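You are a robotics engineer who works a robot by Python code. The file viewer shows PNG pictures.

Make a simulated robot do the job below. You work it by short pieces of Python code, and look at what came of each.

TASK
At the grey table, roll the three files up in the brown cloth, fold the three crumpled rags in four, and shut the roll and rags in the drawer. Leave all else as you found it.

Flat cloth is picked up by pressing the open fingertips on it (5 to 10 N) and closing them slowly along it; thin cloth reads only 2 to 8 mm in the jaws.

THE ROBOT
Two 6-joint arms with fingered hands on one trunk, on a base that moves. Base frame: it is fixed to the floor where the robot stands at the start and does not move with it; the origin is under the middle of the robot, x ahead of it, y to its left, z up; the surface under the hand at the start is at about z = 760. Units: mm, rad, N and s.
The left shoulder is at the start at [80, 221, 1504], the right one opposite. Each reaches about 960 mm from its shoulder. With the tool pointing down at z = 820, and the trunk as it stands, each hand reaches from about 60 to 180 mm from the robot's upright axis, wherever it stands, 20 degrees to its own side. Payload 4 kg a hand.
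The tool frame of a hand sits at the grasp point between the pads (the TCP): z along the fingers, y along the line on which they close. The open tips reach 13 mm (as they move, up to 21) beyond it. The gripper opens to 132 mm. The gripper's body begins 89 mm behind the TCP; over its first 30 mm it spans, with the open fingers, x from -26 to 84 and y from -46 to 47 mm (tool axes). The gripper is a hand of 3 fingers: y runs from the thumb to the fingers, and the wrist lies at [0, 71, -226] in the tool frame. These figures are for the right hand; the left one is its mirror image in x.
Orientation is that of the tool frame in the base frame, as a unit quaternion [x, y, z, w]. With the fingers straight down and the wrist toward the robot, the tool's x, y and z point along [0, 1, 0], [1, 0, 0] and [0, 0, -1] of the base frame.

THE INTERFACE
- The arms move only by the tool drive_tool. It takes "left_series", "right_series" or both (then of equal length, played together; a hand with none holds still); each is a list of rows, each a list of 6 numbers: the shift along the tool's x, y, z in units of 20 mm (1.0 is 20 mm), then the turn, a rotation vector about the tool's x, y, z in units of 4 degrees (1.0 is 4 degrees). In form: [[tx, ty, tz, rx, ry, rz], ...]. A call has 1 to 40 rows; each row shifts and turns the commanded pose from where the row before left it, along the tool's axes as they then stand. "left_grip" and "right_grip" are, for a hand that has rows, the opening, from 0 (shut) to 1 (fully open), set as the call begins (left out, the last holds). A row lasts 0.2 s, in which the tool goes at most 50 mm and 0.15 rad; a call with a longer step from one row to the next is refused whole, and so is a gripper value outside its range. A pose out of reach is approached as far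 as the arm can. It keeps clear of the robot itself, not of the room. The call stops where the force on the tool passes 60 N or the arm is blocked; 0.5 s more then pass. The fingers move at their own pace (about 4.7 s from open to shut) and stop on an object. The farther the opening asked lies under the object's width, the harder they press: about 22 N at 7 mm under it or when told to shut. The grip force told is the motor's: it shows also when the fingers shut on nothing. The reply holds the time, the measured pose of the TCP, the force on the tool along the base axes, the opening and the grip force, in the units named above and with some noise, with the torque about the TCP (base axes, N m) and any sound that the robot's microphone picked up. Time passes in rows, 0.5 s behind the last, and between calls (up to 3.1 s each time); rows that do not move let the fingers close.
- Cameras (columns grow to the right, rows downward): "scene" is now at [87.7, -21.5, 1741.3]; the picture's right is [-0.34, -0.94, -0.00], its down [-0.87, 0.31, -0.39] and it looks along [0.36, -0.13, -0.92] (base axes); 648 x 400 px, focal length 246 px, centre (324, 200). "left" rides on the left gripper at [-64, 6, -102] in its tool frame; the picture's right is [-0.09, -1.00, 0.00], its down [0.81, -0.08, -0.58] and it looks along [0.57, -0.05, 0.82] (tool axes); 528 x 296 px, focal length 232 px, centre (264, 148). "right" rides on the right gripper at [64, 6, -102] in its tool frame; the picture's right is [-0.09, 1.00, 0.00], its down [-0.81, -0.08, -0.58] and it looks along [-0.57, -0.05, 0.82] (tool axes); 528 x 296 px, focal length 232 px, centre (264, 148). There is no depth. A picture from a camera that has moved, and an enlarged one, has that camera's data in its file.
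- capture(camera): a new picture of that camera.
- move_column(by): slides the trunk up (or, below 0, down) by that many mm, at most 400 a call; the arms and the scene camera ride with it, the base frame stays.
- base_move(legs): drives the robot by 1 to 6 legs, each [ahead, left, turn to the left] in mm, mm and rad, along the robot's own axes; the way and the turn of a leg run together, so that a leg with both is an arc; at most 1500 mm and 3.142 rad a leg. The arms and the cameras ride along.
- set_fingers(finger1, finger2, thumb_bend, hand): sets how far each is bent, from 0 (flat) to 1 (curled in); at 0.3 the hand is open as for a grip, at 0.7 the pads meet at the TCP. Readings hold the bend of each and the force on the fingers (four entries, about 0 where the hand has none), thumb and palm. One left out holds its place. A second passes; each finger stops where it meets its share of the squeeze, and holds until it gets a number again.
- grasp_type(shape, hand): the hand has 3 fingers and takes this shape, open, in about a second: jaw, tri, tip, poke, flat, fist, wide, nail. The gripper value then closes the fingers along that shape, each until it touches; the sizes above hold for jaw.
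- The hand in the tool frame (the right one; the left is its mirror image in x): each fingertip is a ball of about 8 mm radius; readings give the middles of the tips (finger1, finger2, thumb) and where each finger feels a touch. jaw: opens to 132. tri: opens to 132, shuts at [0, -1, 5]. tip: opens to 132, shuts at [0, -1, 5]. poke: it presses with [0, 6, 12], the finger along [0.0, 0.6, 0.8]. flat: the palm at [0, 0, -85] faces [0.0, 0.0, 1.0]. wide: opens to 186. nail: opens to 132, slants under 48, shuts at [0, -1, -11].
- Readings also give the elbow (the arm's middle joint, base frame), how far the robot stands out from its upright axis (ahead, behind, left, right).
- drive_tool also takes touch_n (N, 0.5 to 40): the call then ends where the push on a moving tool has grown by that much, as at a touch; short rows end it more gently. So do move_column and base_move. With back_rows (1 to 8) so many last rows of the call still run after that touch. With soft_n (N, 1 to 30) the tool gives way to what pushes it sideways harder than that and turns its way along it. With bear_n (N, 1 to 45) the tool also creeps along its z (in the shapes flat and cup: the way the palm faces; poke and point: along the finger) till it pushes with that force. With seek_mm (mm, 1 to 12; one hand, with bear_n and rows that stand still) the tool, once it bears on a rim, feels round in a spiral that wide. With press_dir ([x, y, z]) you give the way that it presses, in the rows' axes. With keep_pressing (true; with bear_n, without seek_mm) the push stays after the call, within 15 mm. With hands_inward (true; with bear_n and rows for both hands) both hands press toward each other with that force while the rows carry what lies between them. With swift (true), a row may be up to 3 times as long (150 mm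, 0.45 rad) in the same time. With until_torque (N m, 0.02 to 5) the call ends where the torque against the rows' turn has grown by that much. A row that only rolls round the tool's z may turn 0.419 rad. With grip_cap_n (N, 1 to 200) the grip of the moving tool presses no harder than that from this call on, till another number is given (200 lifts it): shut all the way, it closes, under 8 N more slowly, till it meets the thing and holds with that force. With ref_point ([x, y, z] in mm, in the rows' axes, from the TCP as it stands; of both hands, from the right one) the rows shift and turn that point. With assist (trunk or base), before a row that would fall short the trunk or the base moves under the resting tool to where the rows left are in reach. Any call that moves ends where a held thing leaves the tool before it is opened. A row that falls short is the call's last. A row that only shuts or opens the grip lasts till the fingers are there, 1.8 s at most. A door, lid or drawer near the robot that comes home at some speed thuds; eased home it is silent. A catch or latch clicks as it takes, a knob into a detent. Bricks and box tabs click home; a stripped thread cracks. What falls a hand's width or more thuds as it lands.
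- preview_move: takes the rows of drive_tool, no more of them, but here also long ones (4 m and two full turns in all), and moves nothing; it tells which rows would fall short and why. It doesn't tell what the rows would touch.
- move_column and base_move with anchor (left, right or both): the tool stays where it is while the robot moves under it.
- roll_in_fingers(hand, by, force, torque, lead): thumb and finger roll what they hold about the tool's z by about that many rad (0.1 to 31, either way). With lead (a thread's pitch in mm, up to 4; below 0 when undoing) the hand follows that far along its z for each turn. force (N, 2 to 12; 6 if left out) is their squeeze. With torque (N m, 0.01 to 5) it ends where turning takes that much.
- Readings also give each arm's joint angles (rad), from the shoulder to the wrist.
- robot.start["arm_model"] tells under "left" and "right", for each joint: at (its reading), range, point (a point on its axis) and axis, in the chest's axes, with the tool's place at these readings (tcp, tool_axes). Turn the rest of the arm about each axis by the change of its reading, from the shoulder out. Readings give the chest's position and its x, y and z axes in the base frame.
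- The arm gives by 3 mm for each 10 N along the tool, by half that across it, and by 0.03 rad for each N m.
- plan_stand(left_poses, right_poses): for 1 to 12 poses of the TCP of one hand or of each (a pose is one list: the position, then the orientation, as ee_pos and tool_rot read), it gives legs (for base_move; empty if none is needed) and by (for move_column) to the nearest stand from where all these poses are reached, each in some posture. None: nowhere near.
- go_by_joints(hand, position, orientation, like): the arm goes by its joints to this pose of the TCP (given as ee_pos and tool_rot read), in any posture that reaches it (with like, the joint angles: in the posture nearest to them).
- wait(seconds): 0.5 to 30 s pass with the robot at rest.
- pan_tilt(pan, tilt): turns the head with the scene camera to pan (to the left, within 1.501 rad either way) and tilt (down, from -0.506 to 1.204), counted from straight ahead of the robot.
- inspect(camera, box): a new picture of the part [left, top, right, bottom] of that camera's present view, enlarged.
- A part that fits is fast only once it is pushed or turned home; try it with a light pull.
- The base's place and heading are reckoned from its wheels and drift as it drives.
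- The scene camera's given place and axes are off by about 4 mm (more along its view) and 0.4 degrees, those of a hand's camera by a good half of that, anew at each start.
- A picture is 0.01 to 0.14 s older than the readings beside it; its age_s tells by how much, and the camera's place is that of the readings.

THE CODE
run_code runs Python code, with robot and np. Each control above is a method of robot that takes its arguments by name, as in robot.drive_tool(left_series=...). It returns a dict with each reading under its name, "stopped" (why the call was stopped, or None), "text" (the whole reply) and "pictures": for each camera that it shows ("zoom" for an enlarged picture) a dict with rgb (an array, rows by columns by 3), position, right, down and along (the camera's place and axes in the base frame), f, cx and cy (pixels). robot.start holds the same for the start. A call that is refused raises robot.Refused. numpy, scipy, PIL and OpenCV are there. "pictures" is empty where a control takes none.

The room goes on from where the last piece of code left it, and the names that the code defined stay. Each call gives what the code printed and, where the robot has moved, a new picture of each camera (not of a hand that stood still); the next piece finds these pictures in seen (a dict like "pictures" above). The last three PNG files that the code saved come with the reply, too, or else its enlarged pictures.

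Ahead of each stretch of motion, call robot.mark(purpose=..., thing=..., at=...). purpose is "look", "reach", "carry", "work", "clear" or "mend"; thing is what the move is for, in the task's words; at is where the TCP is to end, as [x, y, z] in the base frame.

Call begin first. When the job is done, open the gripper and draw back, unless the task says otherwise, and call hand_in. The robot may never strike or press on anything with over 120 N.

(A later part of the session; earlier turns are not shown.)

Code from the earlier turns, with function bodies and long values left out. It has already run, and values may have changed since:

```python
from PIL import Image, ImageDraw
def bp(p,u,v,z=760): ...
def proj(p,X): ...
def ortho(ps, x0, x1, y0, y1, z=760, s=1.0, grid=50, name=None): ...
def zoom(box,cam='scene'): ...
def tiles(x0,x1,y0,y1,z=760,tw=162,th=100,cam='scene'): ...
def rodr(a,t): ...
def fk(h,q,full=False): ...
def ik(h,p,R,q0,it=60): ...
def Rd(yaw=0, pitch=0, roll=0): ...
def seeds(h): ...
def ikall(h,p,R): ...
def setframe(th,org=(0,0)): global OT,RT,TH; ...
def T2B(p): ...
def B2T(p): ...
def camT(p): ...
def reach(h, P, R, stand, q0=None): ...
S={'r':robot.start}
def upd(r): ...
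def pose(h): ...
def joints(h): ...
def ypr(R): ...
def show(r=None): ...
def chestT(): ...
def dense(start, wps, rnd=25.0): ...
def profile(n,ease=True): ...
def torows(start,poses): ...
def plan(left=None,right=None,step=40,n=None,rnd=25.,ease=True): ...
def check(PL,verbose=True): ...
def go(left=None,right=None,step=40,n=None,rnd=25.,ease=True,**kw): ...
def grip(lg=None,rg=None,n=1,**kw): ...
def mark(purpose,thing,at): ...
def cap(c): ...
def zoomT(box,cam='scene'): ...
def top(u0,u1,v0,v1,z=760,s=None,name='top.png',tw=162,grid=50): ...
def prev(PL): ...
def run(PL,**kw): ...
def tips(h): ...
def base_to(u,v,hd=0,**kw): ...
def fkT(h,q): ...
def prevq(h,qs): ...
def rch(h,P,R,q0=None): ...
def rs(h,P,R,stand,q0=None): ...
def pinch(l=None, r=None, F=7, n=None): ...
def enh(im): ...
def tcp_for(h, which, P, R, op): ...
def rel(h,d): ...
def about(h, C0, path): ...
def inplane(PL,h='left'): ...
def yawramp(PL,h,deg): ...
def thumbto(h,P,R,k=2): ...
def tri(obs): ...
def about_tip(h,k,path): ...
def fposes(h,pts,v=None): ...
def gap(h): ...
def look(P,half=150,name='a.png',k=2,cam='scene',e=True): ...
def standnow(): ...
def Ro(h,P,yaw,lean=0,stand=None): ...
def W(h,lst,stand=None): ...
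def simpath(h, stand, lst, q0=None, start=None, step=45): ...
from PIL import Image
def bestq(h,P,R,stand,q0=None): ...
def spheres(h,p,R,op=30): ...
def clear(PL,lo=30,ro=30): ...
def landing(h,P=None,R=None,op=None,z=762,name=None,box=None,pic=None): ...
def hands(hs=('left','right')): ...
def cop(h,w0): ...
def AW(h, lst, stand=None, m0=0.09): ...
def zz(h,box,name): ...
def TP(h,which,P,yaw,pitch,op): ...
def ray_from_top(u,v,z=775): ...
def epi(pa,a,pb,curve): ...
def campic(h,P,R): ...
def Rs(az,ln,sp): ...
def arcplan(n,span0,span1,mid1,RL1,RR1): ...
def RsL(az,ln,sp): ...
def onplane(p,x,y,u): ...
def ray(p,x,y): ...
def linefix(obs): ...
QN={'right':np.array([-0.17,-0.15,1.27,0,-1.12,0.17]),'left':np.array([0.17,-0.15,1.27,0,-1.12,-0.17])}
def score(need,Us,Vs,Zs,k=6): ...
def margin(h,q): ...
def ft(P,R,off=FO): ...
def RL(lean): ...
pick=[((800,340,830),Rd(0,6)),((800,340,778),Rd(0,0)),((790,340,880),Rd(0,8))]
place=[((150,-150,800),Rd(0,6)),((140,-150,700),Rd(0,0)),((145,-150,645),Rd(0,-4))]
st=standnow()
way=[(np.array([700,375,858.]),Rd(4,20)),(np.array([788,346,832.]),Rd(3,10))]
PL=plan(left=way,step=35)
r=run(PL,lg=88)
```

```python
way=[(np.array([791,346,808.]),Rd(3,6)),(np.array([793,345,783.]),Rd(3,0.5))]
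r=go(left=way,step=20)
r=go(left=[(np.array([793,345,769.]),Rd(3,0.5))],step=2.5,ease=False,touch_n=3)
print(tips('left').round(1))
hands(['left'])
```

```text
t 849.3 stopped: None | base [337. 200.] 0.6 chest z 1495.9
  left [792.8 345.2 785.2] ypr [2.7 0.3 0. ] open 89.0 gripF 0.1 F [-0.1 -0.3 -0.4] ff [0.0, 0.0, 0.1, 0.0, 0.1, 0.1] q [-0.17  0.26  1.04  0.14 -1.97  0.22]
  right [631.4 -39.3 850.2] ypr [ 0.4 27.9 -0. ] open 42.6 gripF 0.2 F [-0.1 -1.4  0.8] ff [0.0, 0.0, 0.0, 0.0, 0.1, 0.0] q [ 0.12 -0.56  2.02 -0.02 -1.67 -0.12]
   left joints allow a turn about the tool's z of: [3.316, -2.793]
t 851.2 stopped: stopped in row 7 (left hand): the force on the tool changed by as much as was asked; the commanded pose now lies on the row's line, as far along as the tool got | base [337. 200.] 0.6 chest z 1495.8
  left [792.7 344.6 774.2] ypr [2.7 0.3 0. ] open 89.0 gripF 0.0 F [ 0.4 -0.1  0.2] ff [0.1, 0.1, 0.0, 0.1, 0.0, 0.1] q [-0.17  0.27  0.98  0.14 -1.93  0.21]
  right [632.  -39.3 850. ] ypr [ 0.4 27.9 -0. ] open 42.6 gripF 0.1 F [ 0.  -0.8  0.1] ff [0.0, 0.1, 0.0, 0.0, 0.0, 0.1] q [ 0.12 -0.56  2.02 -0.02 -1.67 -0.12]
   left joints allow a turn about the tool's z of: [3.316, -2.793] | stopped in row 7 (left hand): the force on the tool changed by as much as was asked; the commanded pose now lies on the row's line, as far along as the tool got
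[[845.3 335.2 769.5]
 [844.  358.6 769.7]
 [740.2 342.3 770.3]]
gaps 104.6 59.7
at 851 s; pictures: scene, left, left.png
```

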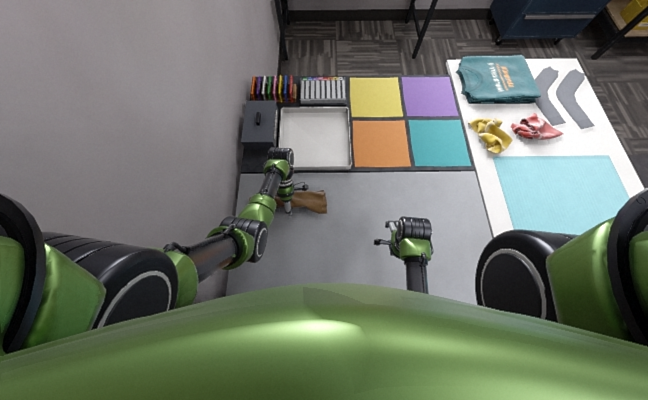

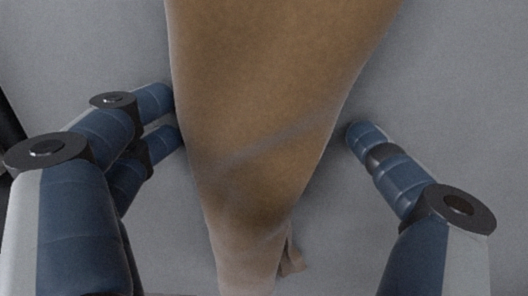

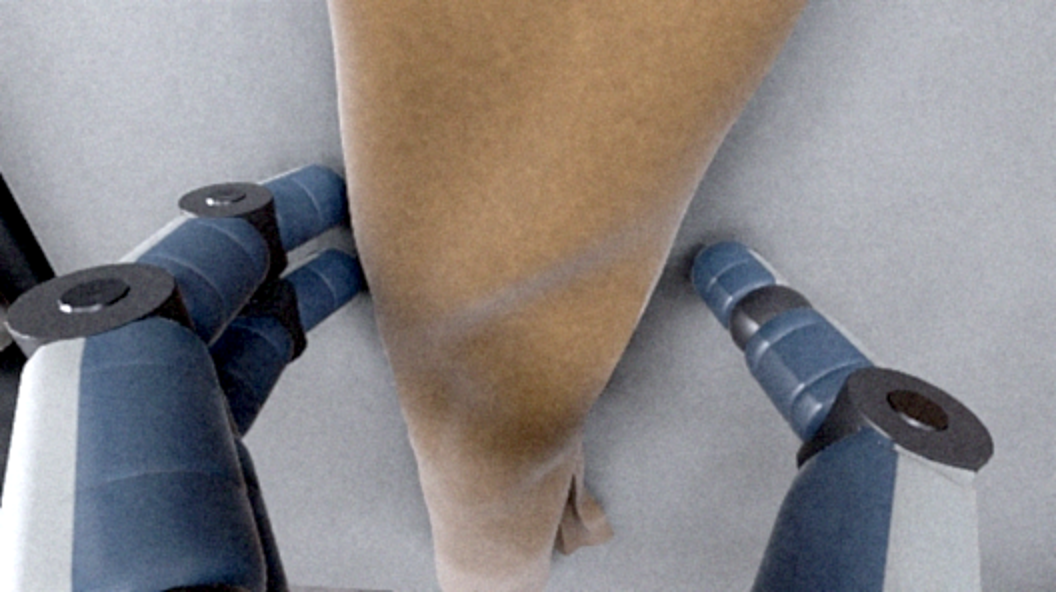

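```python
r=grip(lg=0,n=18,grip_cap_n=12,bear_n=2)
print(r['left_fingertips'],r['left_bend'],tips('left').round(1))
hands(['left'])
z=look([795,345,785],190,'a.png')
```

```text
t 855.6 stopped: None | base [337. 200.] 0.6 chest z 1495.9
  left [792.8 344.9 773.9] ypr [3.2 0.3 0. ] open 23.1 gripF 11.7 F [0.2 1.  3.9] ff [3.9, 0.1, 0.0, 0.0, 0.0, 0.0] q [-0.17  0.27  0.98  0.14 -1.92  0.22]
  right [631.5 -39.3 850.1] ypr [ 0.4 27.9 -0. ] open 42.6 gripF 0.2 F [-0.  -0.3  0.1] ff [0.0, 0.1, 0.0, 0.0, 0.1, 0.1] q [ 0.12 -0.56  2.02 -0.02 -1.67 -0.12]
   left joints allow a turn about the tool's z of: [3.316, -2.793]
[[-12.4, 17.9, 3.9], [12.0, 16.8, 4.1], [-0.1, -17.6, 2.0]] [0.64, 0.65, 0.63] [[811.3 333.5 770.1]
 [808.9 357.8 769.9]
 [775.2 343.8 771.8]]
gaps 35.0 59.7
at 856 s; pictures: scene, left, left.png, a.png
```

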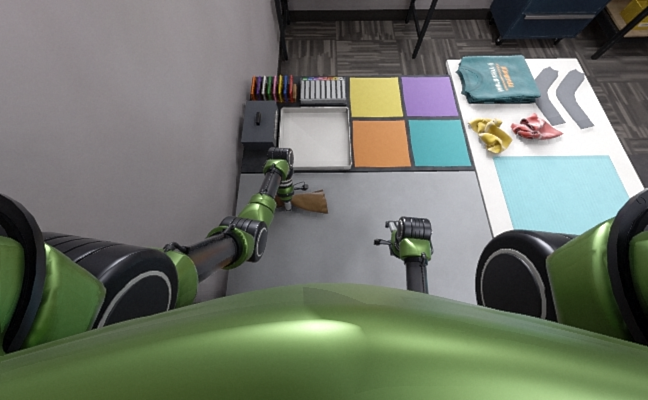

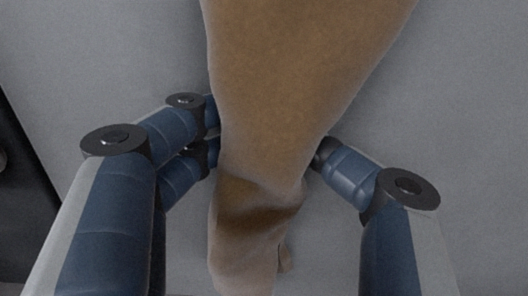

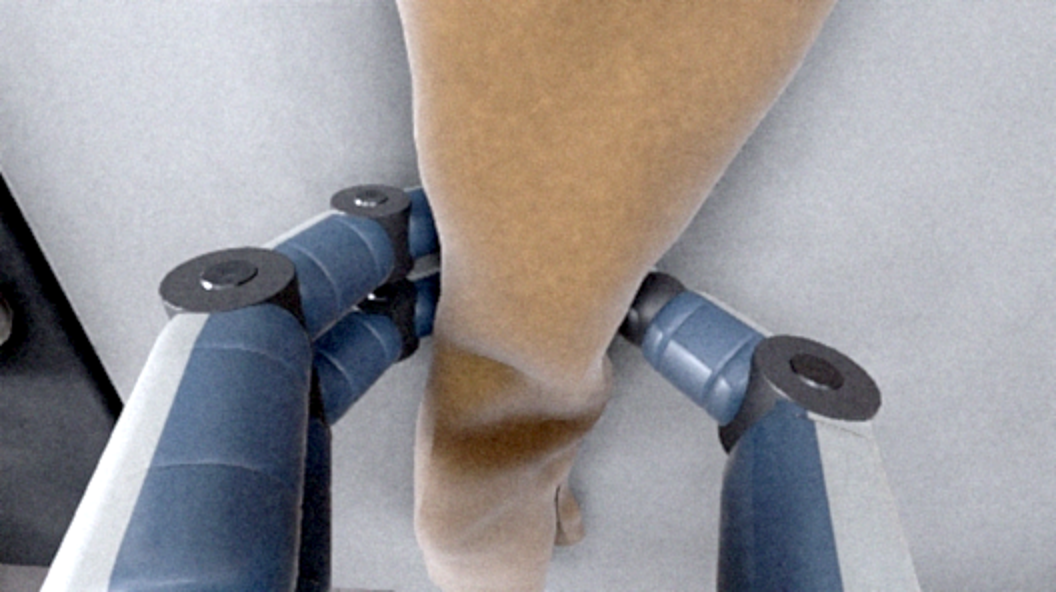

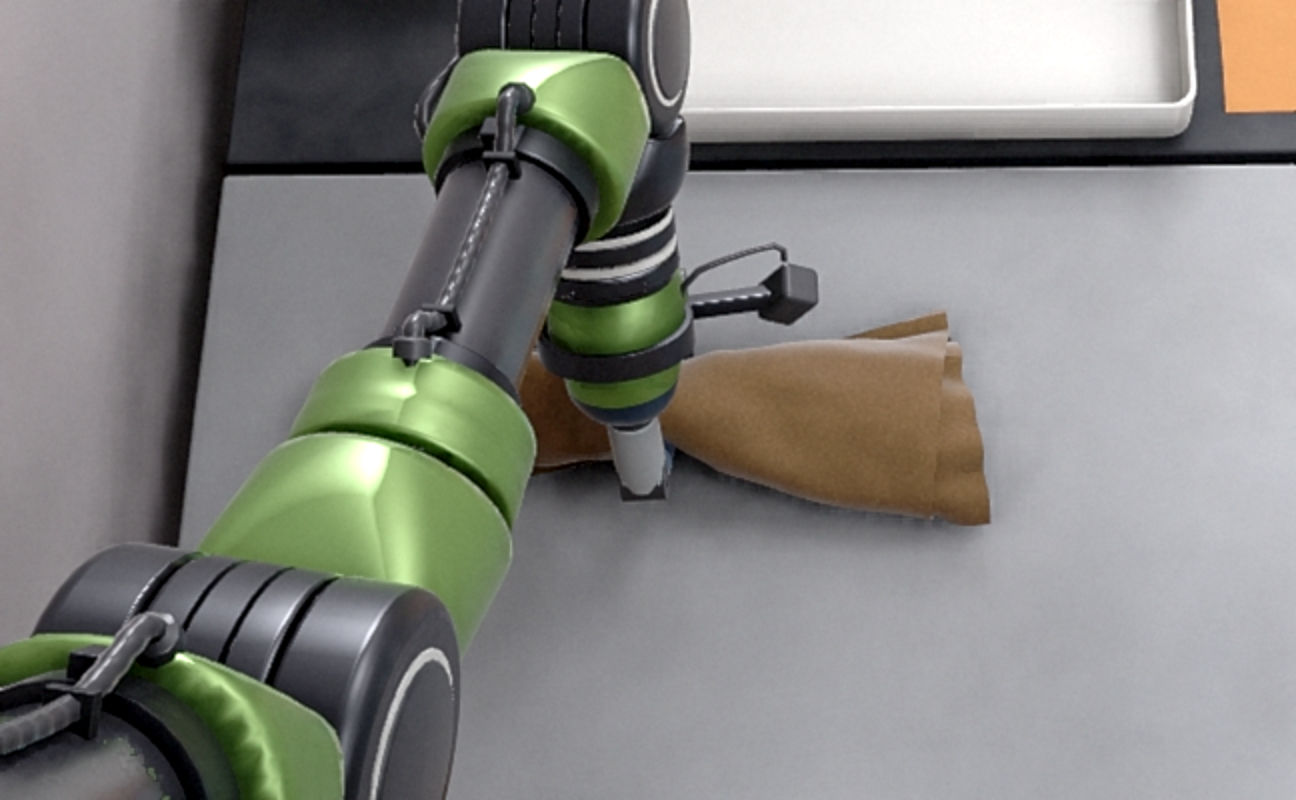

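```python
mark('carry','roll',[790,345,806])
T0=np.array(S['r']['left_ft_torque'])
r=go(left=[(np.array([791,345,806.]),Rd(3,5))],step=7)
print(r['left_fingertips'],r['left_ft_torque'],r['left_mean force'] if 'left_mean force' in r else None)
hands(['left','right'])
z=look([795,345,800],190,'a.png')
```

```text
t 858.9 stopped: None | base [337. 200.] 0.6 chest z 1495.8
  left [790.2 344.9 805.4] ypr [ 2.9  4.7 -0. ] open 10.1 gripF 11.7 F [-0.1 -0.1 -2.9] ff [0.0, 0.0, 0.0, 0.0, 0.0, 0.0] q [-0.18  0.16  1.24  0.14 -2.    0.24]
  right [631.7 -39.4 850.1] ypr [ 0.4 27.9 -0. ] open 42.6 gripF 0.1 F [ 0.5 -1.1  0.3] ff [0.0, 0.0, 0.1, 0.0, 0.1, 0.0] q [ 0.12 -0.56  2.02 -0.02 -1.67 -0.12]
   left joints allow a turn about the tool's z of: [3.316, -2.793]
[[-11.8, 10.1, 3.5], [12.1, 9.5, 4.2], [-0.1, -9.0, 1.7]] [0.03, -0.02, 0.01] None
gaps 18.8 59.7
at 859 s; pictures: scene, left, left.png, right.png, a.png
```

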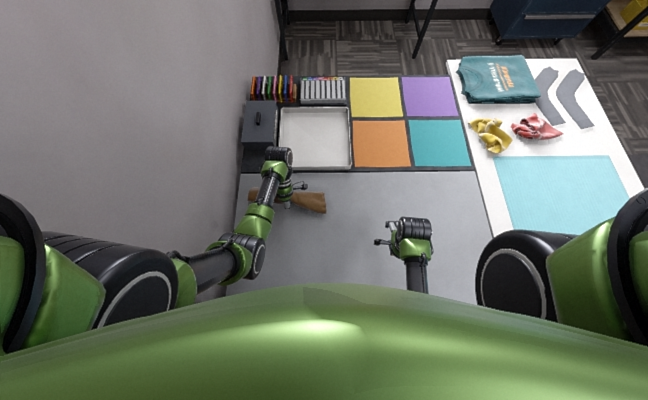

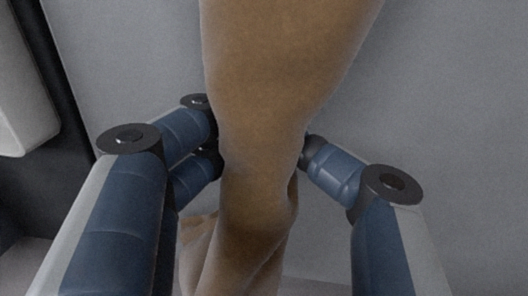

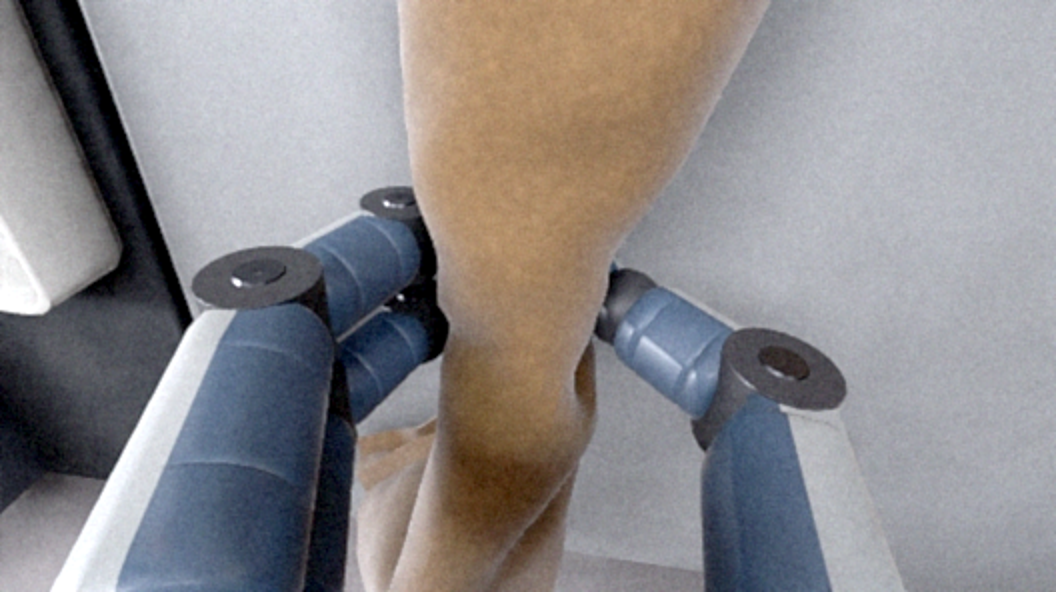

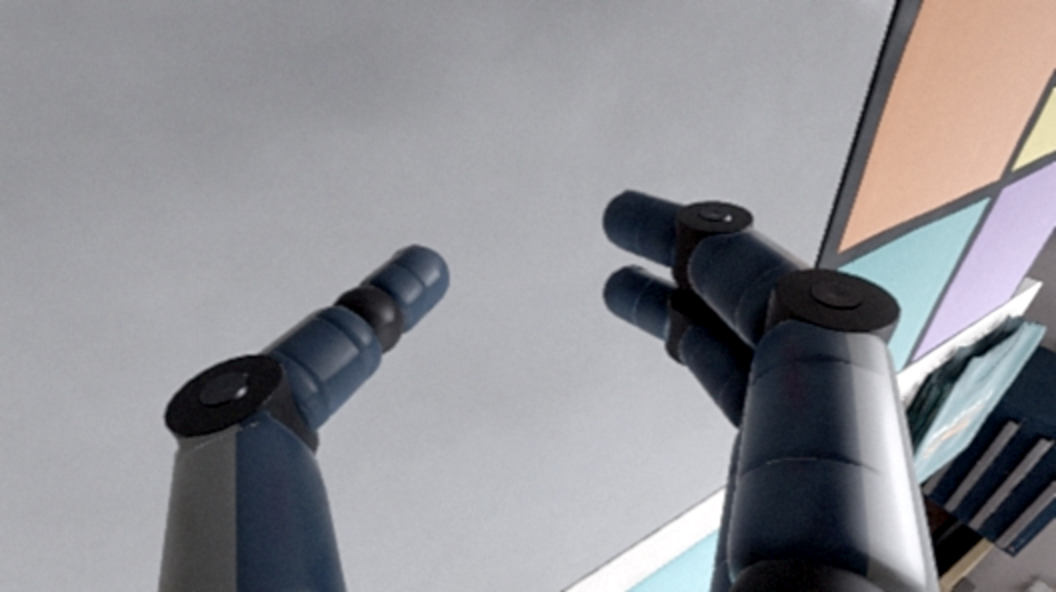

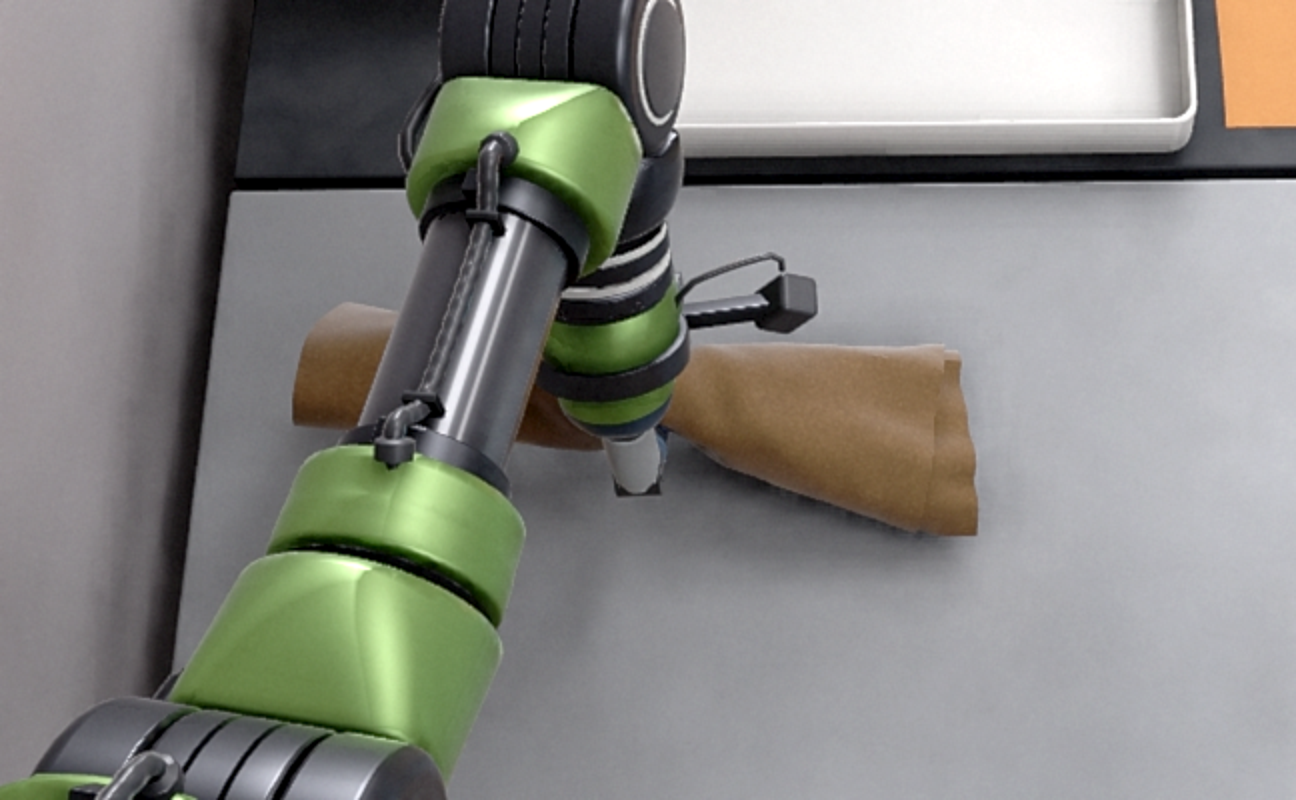

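```python
top(700,900,130,560,z=785,name='top.png',tw=60)
r=upd(robot.wait(seconds=0.5));print(r['left_mean force'],r['left_ft_torque'],T0)
zz('left',[130,150,400,296],'b.png')
```

```text
[0.02, 0.11, -3.36] [0.0, -0.02, 0.0] [-0.05 -0.1   0.01]
at 859 s; pictures: scene, top.png, b.png
```

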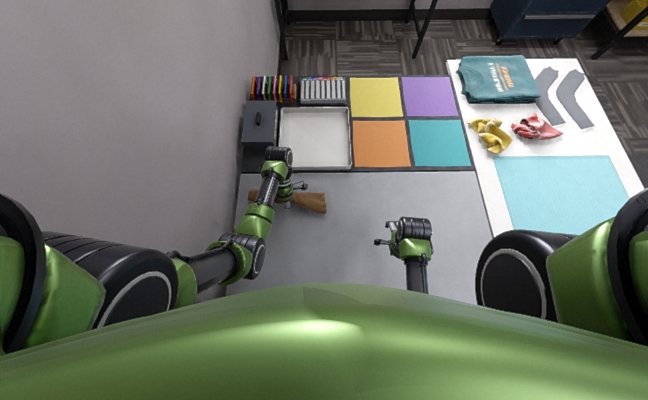

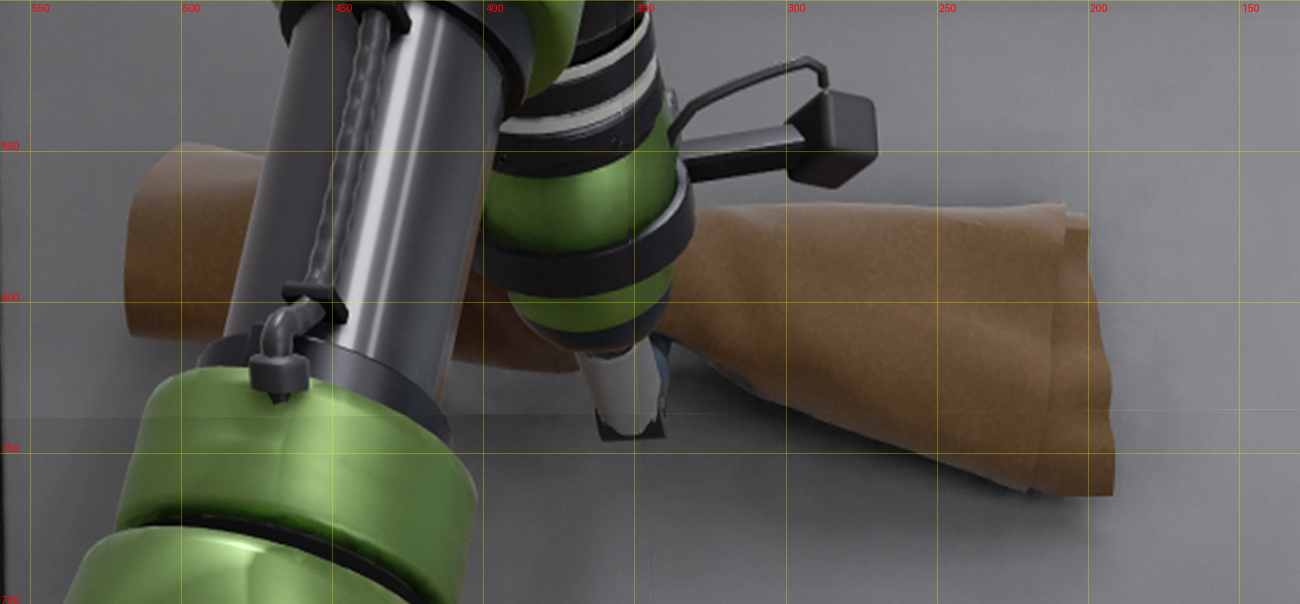

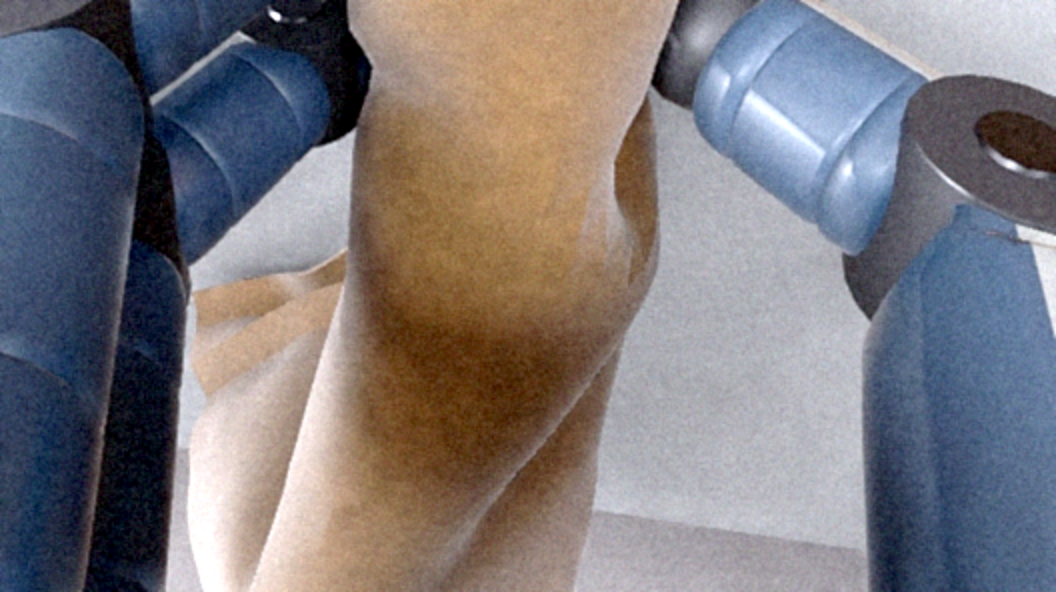

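```python
import os,glob,time
print([(f,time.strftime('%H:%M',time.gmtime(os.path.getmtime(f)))) for f in sorted(glob.glob('*.png'),key=os.path.getmtime)],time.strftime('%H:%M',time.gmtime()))
print([k for k in S.keys()])
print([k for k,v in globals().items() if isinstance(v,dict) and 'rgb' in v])
im=robot.start['pictures']['scene']['rgb'];Image.fromarray(im).resize((1296,800),Image.BICUBIC).save('a.png')
```

```text
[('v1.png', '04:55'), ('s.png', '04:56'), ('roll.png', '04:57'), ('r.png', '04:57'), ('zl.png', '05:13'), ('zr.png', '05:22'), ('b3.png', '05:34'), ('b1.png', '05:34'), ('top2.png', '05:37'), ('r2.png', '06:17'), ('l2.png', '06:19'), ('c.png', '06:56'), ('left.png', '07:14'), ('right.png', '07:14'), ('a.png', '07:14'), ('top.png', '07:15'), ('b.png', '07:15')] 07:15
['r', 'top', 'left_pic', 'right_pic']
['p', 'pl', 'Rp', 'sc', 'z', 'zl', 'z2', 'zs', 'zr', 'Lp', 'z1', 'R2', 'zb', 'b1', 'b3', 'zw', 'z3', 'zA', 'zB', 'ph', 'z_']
at 859 s; pictures: a.png
```

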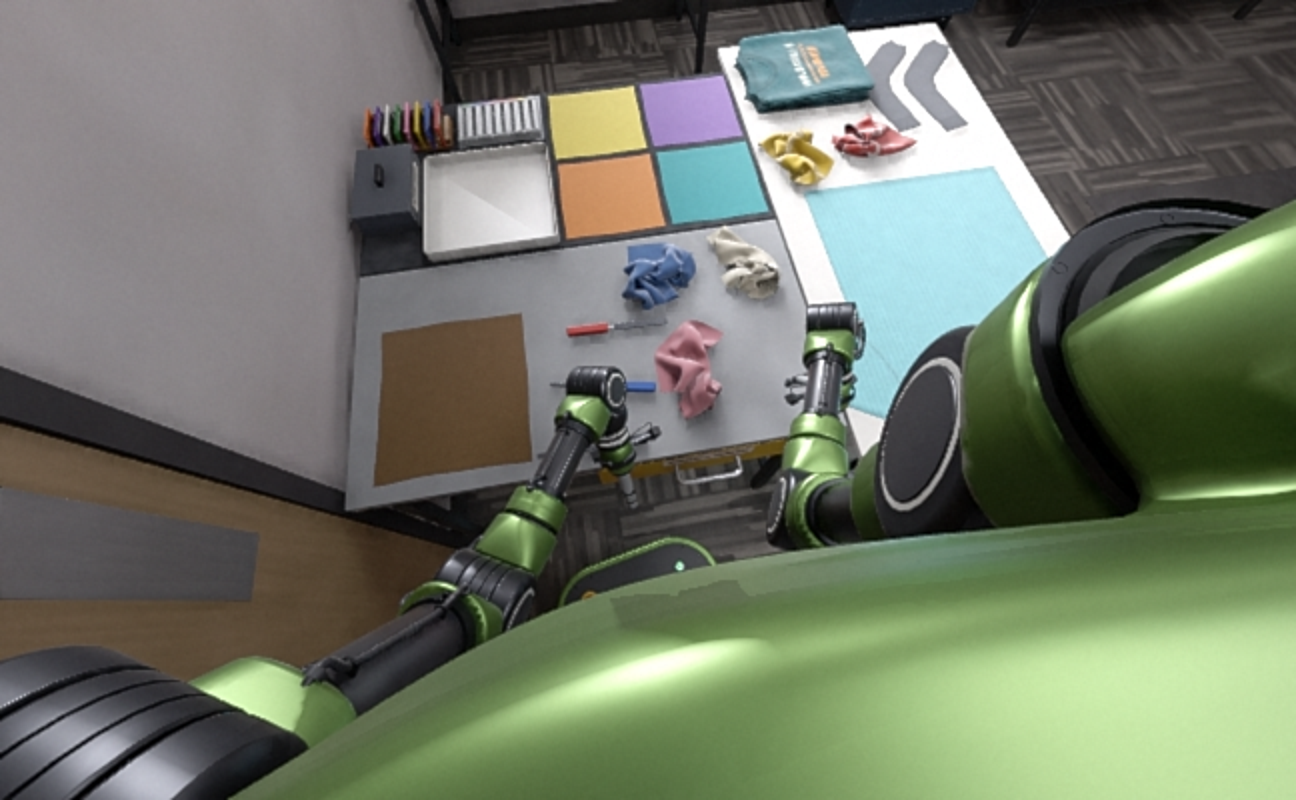

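```python
ims=[]
for f in ('v1.png','s.png','roll.png','r.png','zl.png','zr.png','b3.png','b1.png','top2.png'):
    im=Image.open(f).convert('RGB');im.thumbnail((520,380));ims.append((f,im))
W=Image.new('RGB',(1560,1140))
for i,(f,im) in enumerate(ims):
    W.paste(im,((i%3)*520,(i//3)*380));ImageDraw.Draw(W).text(((i%3)*520+4,(i//3)*380+4),f,fill=(255,255,0))
W.save('a.png')
ims=[]
for k in ('Rp','sc','zl','z2','zr','Lp','z1','R2','zb','b1','b3','zw','z3','zA','zB'):
    im=Image.fromarray(globals()[k]['rgb']);im.thumbnail((380,240));ims.append((k,im))
W=Image.new('RGB',(1520,960))
for i,(f,im) in enumerate(ims):
    W.paste(im,((i%4)*380,(i//4)*240));ImageDraw.Draw(W).text(((i%4)*380+4,(i//4)*240+4),f,fill=(255,255,0))
W.save('b.png')
```

```text
at 859 s; pictures: a.png, b.png
```

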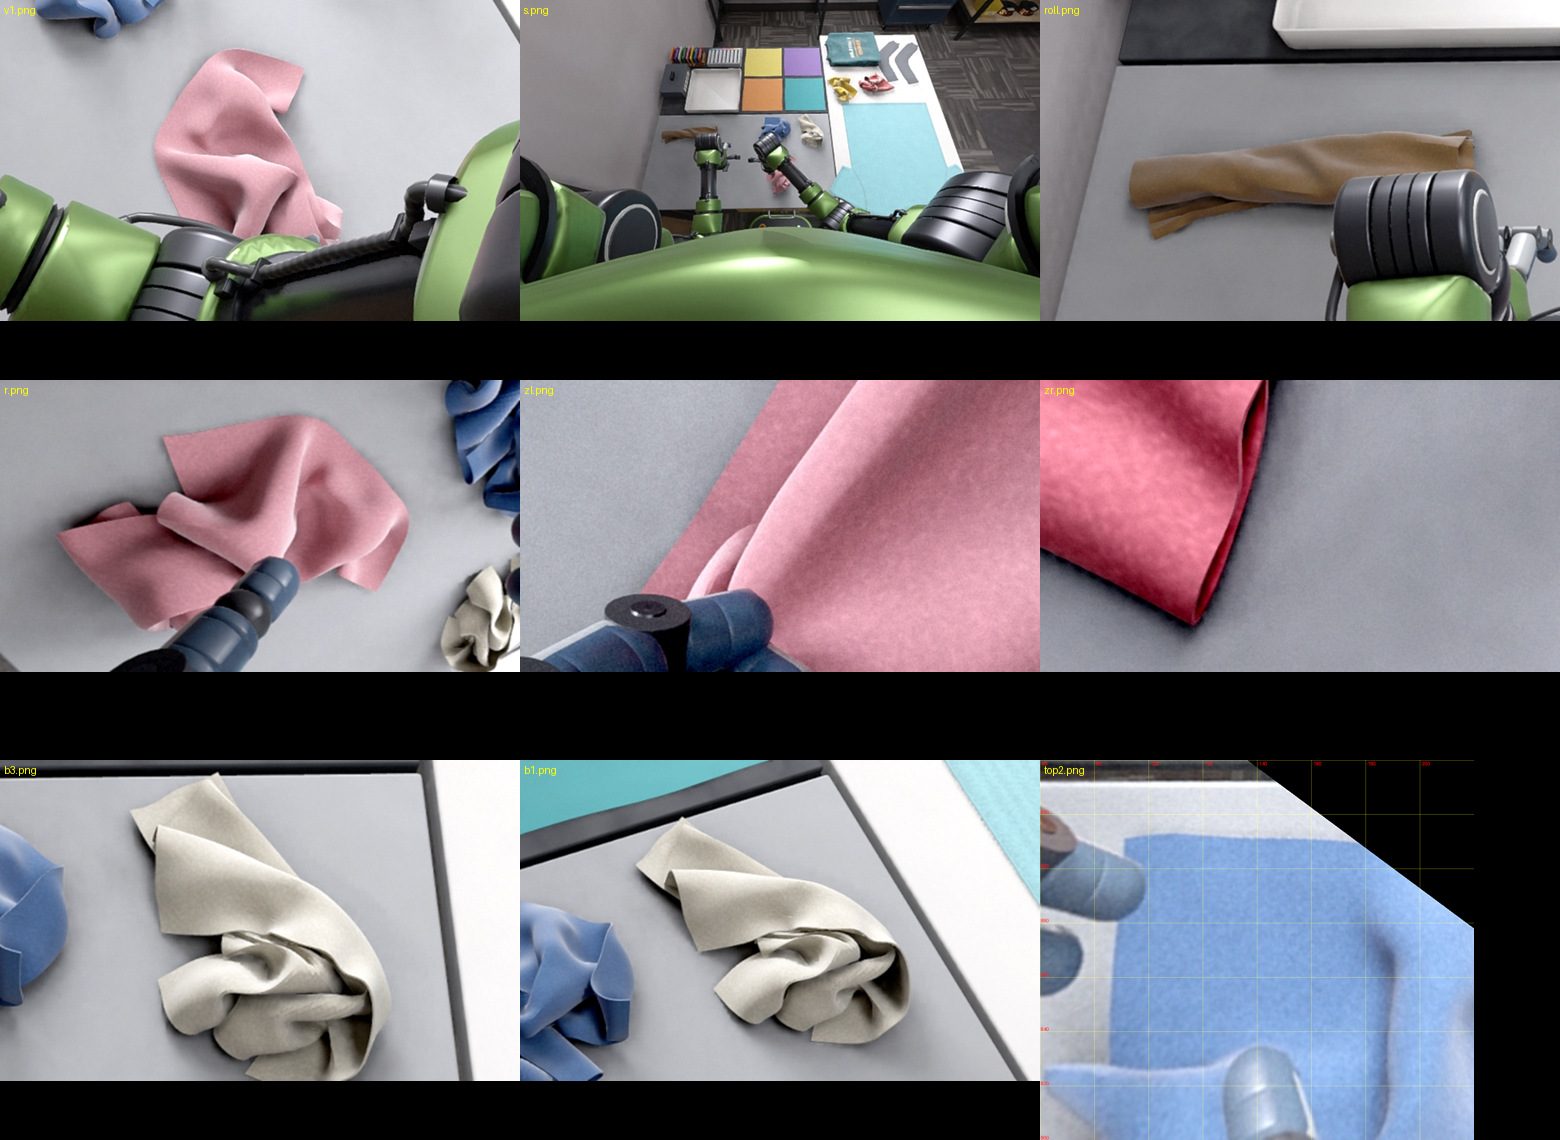

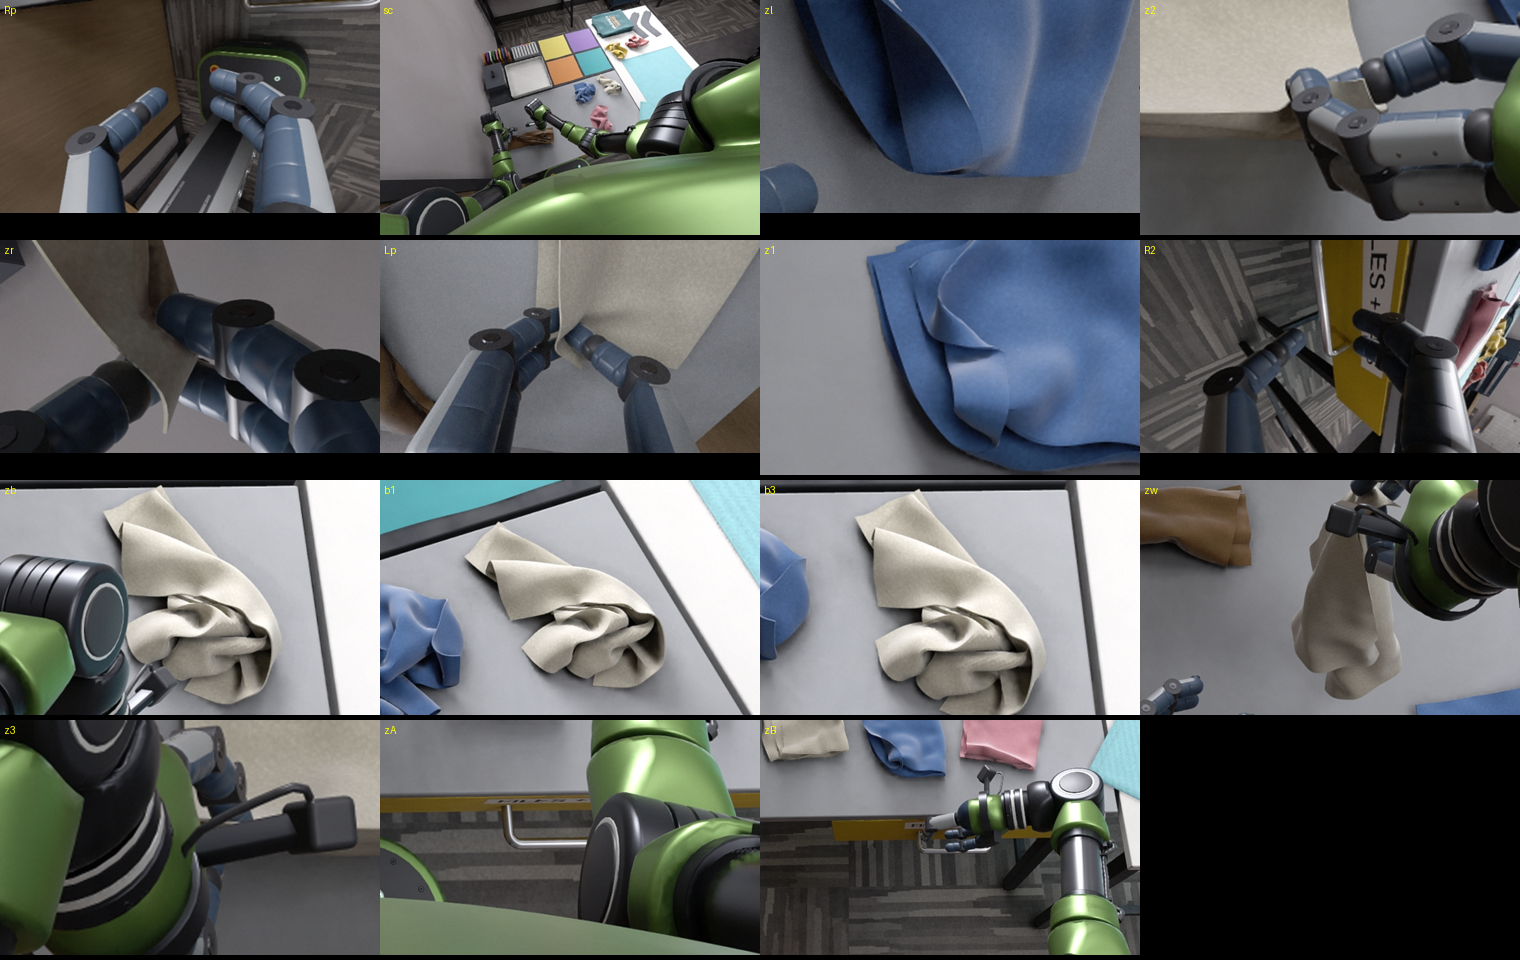

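```python
ph=cap('left')
for nm,b in(('hem far',(195,295)),('hem near',(345,252)),('crease',(205,395)),('side',(190,480))):
    x,y=130+b[0]*270/1056,150+b[1]*146/592
    o=[]
    for v in (400,450,490):
        d=ph['along']+ph['right']*(x-ph['cx'])/ph['f']+ph['down']*(y-ph['cy'])/ph['f'];o.append((ph['position']+d*(v-ph['position'][1])/d[1]).round(0))
    print(nm,o,'table',bp(ph,x,y,761).round(0))
st=standnow()
for vl,vr in ((420,265),(415,270)):
  for yaw in (0,8,14):
    for ro in (0,5,9):
        Lp_=(np.array([800,vl,774.]),Rd(yaw,0,-ro));Rp_=(np.array([800,vr,774.]),Rd(yaw,0,ro))
        c=clear({'left':[Lp_],'right':[Rp_]},80,80)[0]
        ql,okl=reach('left',*Lp_,st,joints('left'));qr,okr=reach('right',*Rp_,st,QN['right'])
        print(vl,vr,yaw,ro,c,okl,round(margin('left',ql),2),okr,round(margin('right',qr),2),(Lp_[0]+Lp_[1]@[0,71,-226]).round(0))
```

```text
hem far [array([830., 400., 827.]), array([846., 450., 793.]), array([859., 490., 766.])] table [861. 497. 761.]
hem near [array([810., 400., 816.]), array([818., 450., 777.]), array([825., 490., 745.])] table [822. 470. 761.]
crease [array([823., 400., 842.]), array([836., 450., 814.]), array([847., 490., 791.])] table [862. 543. 761.]
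side [array([821., 400., 853.]), array([833., 450., 829.]), array([843., 490., 810.])] table [870. 594. 761.]
420 265 0 0 -25 True 0.07 False 0.05 [ 871.  420. 1000.]
420 265 0 5 -6 True 0.07 False -0.07 [871. 440. 999.]
420 265 0 9 10 True 0.07 True 0.09 [871. 455. 997.]
420 265 8 0 -16 True 0.07 False 0.21 [ 870.  430. 1000.]
420 265 8 5 -2 True 0.07 False 0.0 [868. 449. 999.]
420 265 8 9 12 True 0.07 False 0.0 [865. 465. 997.]
420 265 14 0 -4 True 0.08 False 0.23 [ 869.  437. 1000.]
420 265 14 5 6 True 0.08 False 0.09 [864. 456. 999.]
420 265 14 9 18 True 0.08 False 0.03 [860. 471. 997.]
415 270 0 0 -35 True 0.07 False 0.11 [ 871.  415. 1000.]
415 270 0 5 -16 True 0.07 False 0.0 [871. 435. 999.]
415 270 0 9 0 True 0.07 True 0.03 [871. 450. 997.]
415 270 8 0 -22 True 0.07 False -0.25 [ 870.  425. 1000.]
415 270 8 5 -11 True 0.07 False 0.05 [868. 444. 999.]
415 270 8 9 3 True 0.08 False 0.01 [865. 460. 997.]
415 270 14 0 -9 True 0.08 False -0.24 [ 869.  432. 1000.]
415 270 14 5 -2 True 0.08 False 0.17 [864. 451. 999.]
415 270 14 9 9 True 0.09 False 0.09 [860. 466. 997.]
at 859 s; pictures: none, as the robot has not moved
```

```python
mark('mend','roll',[778,345,777])
r=go(left=[(np.array([778,345,777.]),Rd(2,2))],step=7)
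r=grip(lg=84,n=11)
hands(['left'])
top(680,900,130,560,z=780,name='top.png',tw=60)
```

```text
t 861.4 stopped: None | base [337. 200.] 0.6 chest z 1495.9
  left [777.9 344.6 777. ] ypr [ 2.   2.4 -0.2] open 8.4 gripF 11.7 F [-0.2 -0.  -0.6] ff [0.0, 0.0, 0.1, 0.0, 0.1, 0.0] q [-0.18  0.19  1.11  0.14 -1.94  0.21]
  right [631.6 -39.4 850. ] ypr [ 0.4 27.9 -0. ] open 42.6 gripF 0.0 F [ 0.8 -0.6  0.7] ff [0.0, 0.0, 0.0, 0.1, 0.0, 0.0] q [ 0.12 -0.56  2.02 -0.02 -1.67 -0.12]
   left joints allow a turn about the tool's z of: [3.316, -2.793]
t 864.4 stopped: None | base [337. 200.] 0.6 chest z 1495.8
  left [778.2 345.4 776.7] ypr [ 2.   2.4 -0.2] open 84.4 gripF 0.1 F [-0.   0.1  0. ] ff [0.0, 0.0, 0.1, 0.0, 0.0, 0.1] q [-0.18  0.19  1.11  0.13 -1.94  0.21]
  right [631.7 -39.4 850. ] ypr [ 0.4 27.9 -0. ] open 42.6 gripF 0.0 F [ 0.5 -0.7  0.1] ff [0.0, 0.1, 0.1, 0.0, 0.1, 0.0] q [ 0.12 -0.56  2.02 -0.02 -1.67 -0.12]
   left joints allow a turn about the tool's z of: [3.316, -2.793]
gaps 100.3 59.7
at 864 s; pictures: scene, left, left.png, top.png
```

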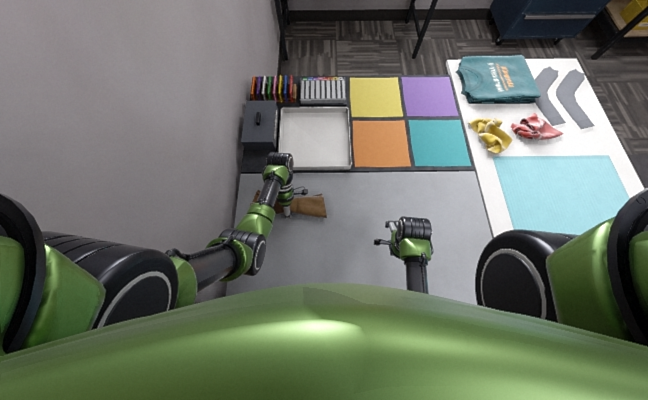

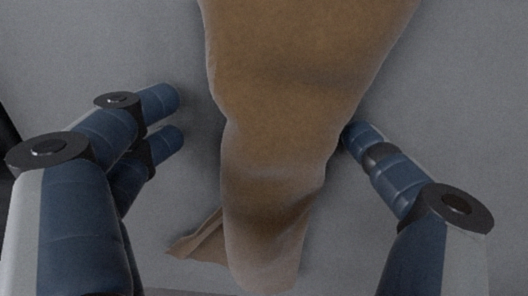

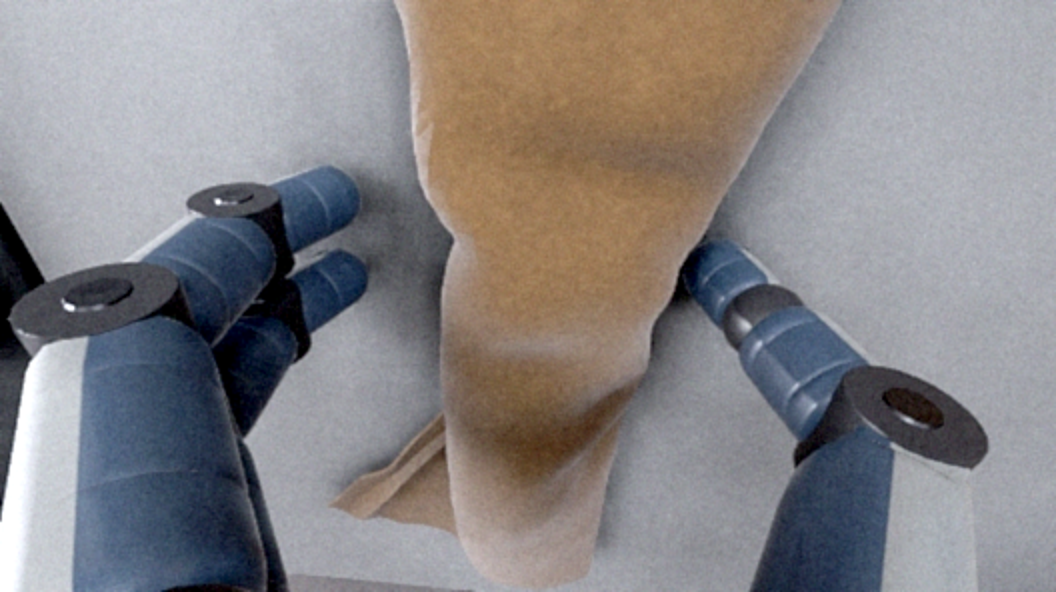

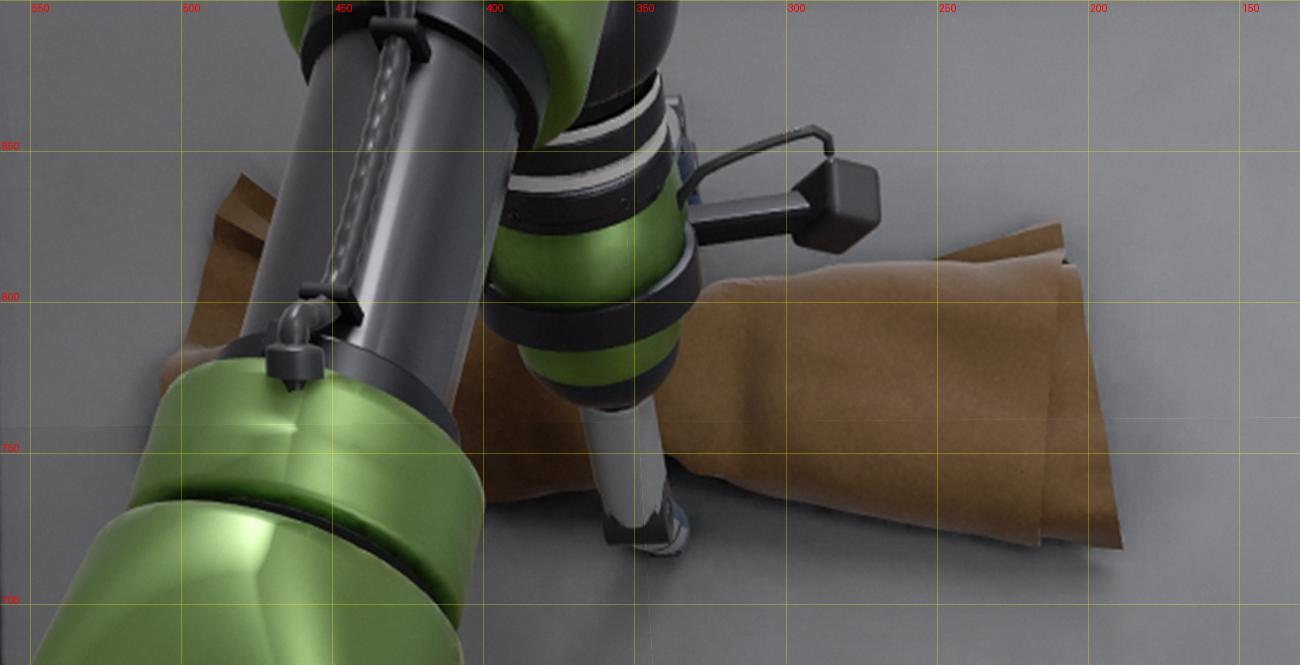

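```python
ph=S['left_pic']
for b in((443,420),(620,420),(447,480),(603,500),(443,280),(655,320)): print(b,bp(ph,b[0]/2,b[1]/2,785).round(0))
for b in((333,503),(440,415),(380,470)): print('tail',b,bp(ph,b[0]/2,b[1]/2,763).round(0))
st=standnow();res=[]
for U in (st[0],st[0]-20,st[0]+20):
 for Z in (1496,1505,1515,1525):
  for yl,yr in ((0,0),(4,-8),(8,0),(-6,-10),(8,8)):
    for rl,rr in ((6,6),(4,9)):
        Lp_=(np.array([766,440,774.]),Rd(yl,0,-rl));Rp_=(np.array([770,270,774.]),Rd(yr,0,rr))
        c=clear({'left':[Lp_],'right':[Rp_]},90,90)[0]
        ql,okl=reach('left',*Lp_,(U,st[1],Z),joints('left'));qr,okr=reach('right',*Rp_,(U,st[1],Z),np.array([-0.5,0.5,0.65,0.24,-1.84,0.33]))
        if okl and okr: res.append((round(float(min(margin('left',ql),margin('right',qr))),2),int(c),int(U),Z,yl,yr,rl,rr,round(float(margin('left',ql)),2),round(float(margin('right',qr)),2)))
res.sort(reverse=True)
for x in [x for x in res if x[1]>=8][:14]:print(x)
print([x for x in res if x[2]==int(st[0]) and x[3]==1496])
```

```text
(443, 420) [797. 398. 785.]
(620, 420) [744. 389. 785.]
(447, 480) [795. 430. 785.]
(603, 500) [740. 431. 785.]
(443, 280) [798. 347. 785.]
(655, 320) [744. 350. 785.]
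tail (333, 503) [850. 492. 763.]
tail (440, 415) [802. 423. 763.]
tail (380, 470) [827. 462. 763.]
(0.14, 19, 338, 1525, -6, -10, 4, 9, 0.14, 0.19)
(0.14, 17, 338, 1525, 4, -8, 4, 9, 0.14, 0.15)
(0.12, 19, 358, 1525, -6, -10, 4, 9, 0.12, 0.37)
(0.12, 18, 358, 1525, -6, -10, 6, 6, 0.12, 0.31)
(0.12, 14, 358, 1525, 8, 0, 6, 6, 0.12, 0.19)
(0.11, 17, 358, 1525, 8, 8, 4, 9, 0.11, 0.12)
(0.11, 17, 358, 1525, 8, 0, 4, 9, 0.11, 0.25)
(0.11, 17, 358, 1525, 4, -8, 4, 9, 0.11, 0.35)
(0.11, 15, 358, 1525, 4, -8, 6, 6, 0.11, 0.29)
(0.11, 15, 358, 1525, 0, 0, 4, 9, 0.11, 0.25)
(0.11, 13, 358, 1525, 0, 0, 6, 6, 0.11, 0.19)
(0.1, 19, 338, 1515, -6, -10, 4, 9, 0.1, 0.31)
(0.1, 18, 338, 1515, -6, -10, 6, 6, 0.1, 0.25)
(0.1, 17, 338, 1515, 8, 0, 4, 9, 0.1, 0.17)
[(0.03, 19, 338, 1496, -6, -10, 4, 9, 0.03, 0.36), (0.03, 18, 338, 1496, -6, -10, 6, 6, 0.03, 0.36), (0.03, 17, 338, 1496, 8, 8, 4, 9, 0.03, 0.3), (0.03, 17, 338, 1496, 8, 0, 4, 9, 0.03, 0.32), (0.03, 17, 338, 1496, 4, -8, 4, 9, 0.03, 0.35), (0.03, 15, 338, 1496, 8, 8, 6, 6, 0.03, 0.26), (0.03, 15, 338, 1496, 4, -8, 6, 6, 0.03, 0.35), (0.03, 15, 338, 1496, 0, 0, 4, 9, 0.03, 0.32), (0.03, 14, 338, 1496, 8, 0, 6, 6, 0.03, 0.32), (0.03, 13, 338, 1496, 0, 0, 6, 6, 0.03, 0.32)]
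at 864 s; pictures: none, as the robot has not moved
```

```python
RLr=Rd(2,0,-5);RRr=Rd(-2,0,7)
wl=[(np.array([774,375,783.]),Rd(2,2,-2)),(np.array([773,440,783.]),Rd(2,1.5,-5))]
wr=[(np.array([715,130,865.]),Rd(0,20,3)),(np.array([766,262,842.]),Rd(-2,9,7))]
PL=plan(left=wl,right=wr,step=42);print(len(PL['left']),prev(PL),clear(PL,96,98))
mark('reach','roll',[771,270,776])
r=run(PL,lg=97,rg=100)
hands()
landing('right',P=np.array([771,270,775.]),R=RRr,op=100,z=768,name='b.png')
```

```text
10 [] [267 244 215 187 160 133 105  78  57  47]
t 867.5 stopped: None | base [337. 200.] 0.6 chest z 1495.8
  left [773.3 440.1 782.9] ypr [ 2.1  1.3 -4.8] open 97.9 gripF 0.1 F [ 0.1 -0.1 -0.1] ff [0.0, 0.0, 0.0, 0.1, 0.0, 0.0] q [ 0.09  0.16  1.16  0.03 -2.   -0.09]
  right [766.1 262.8 841.8] ypr [-2.   9.2  7.1] open 101.0 gripF 0.0 F [ 0.1 -0.8  0.6] ff [0.1, 0.0, 0.1, 0.0, 0.0, 0.0] q [-0.59  0.21  1.29  0.41 -1.87  0.62]
   left joints allow a turn about the tool's z of: [2.967, -3.142] | right joints allow a turn about the tool's z of: [2.269, -3.665]
gaps 113.7 116.2
at 868 s; pictures: scene, right, left, left.png, right.png, b.png
```

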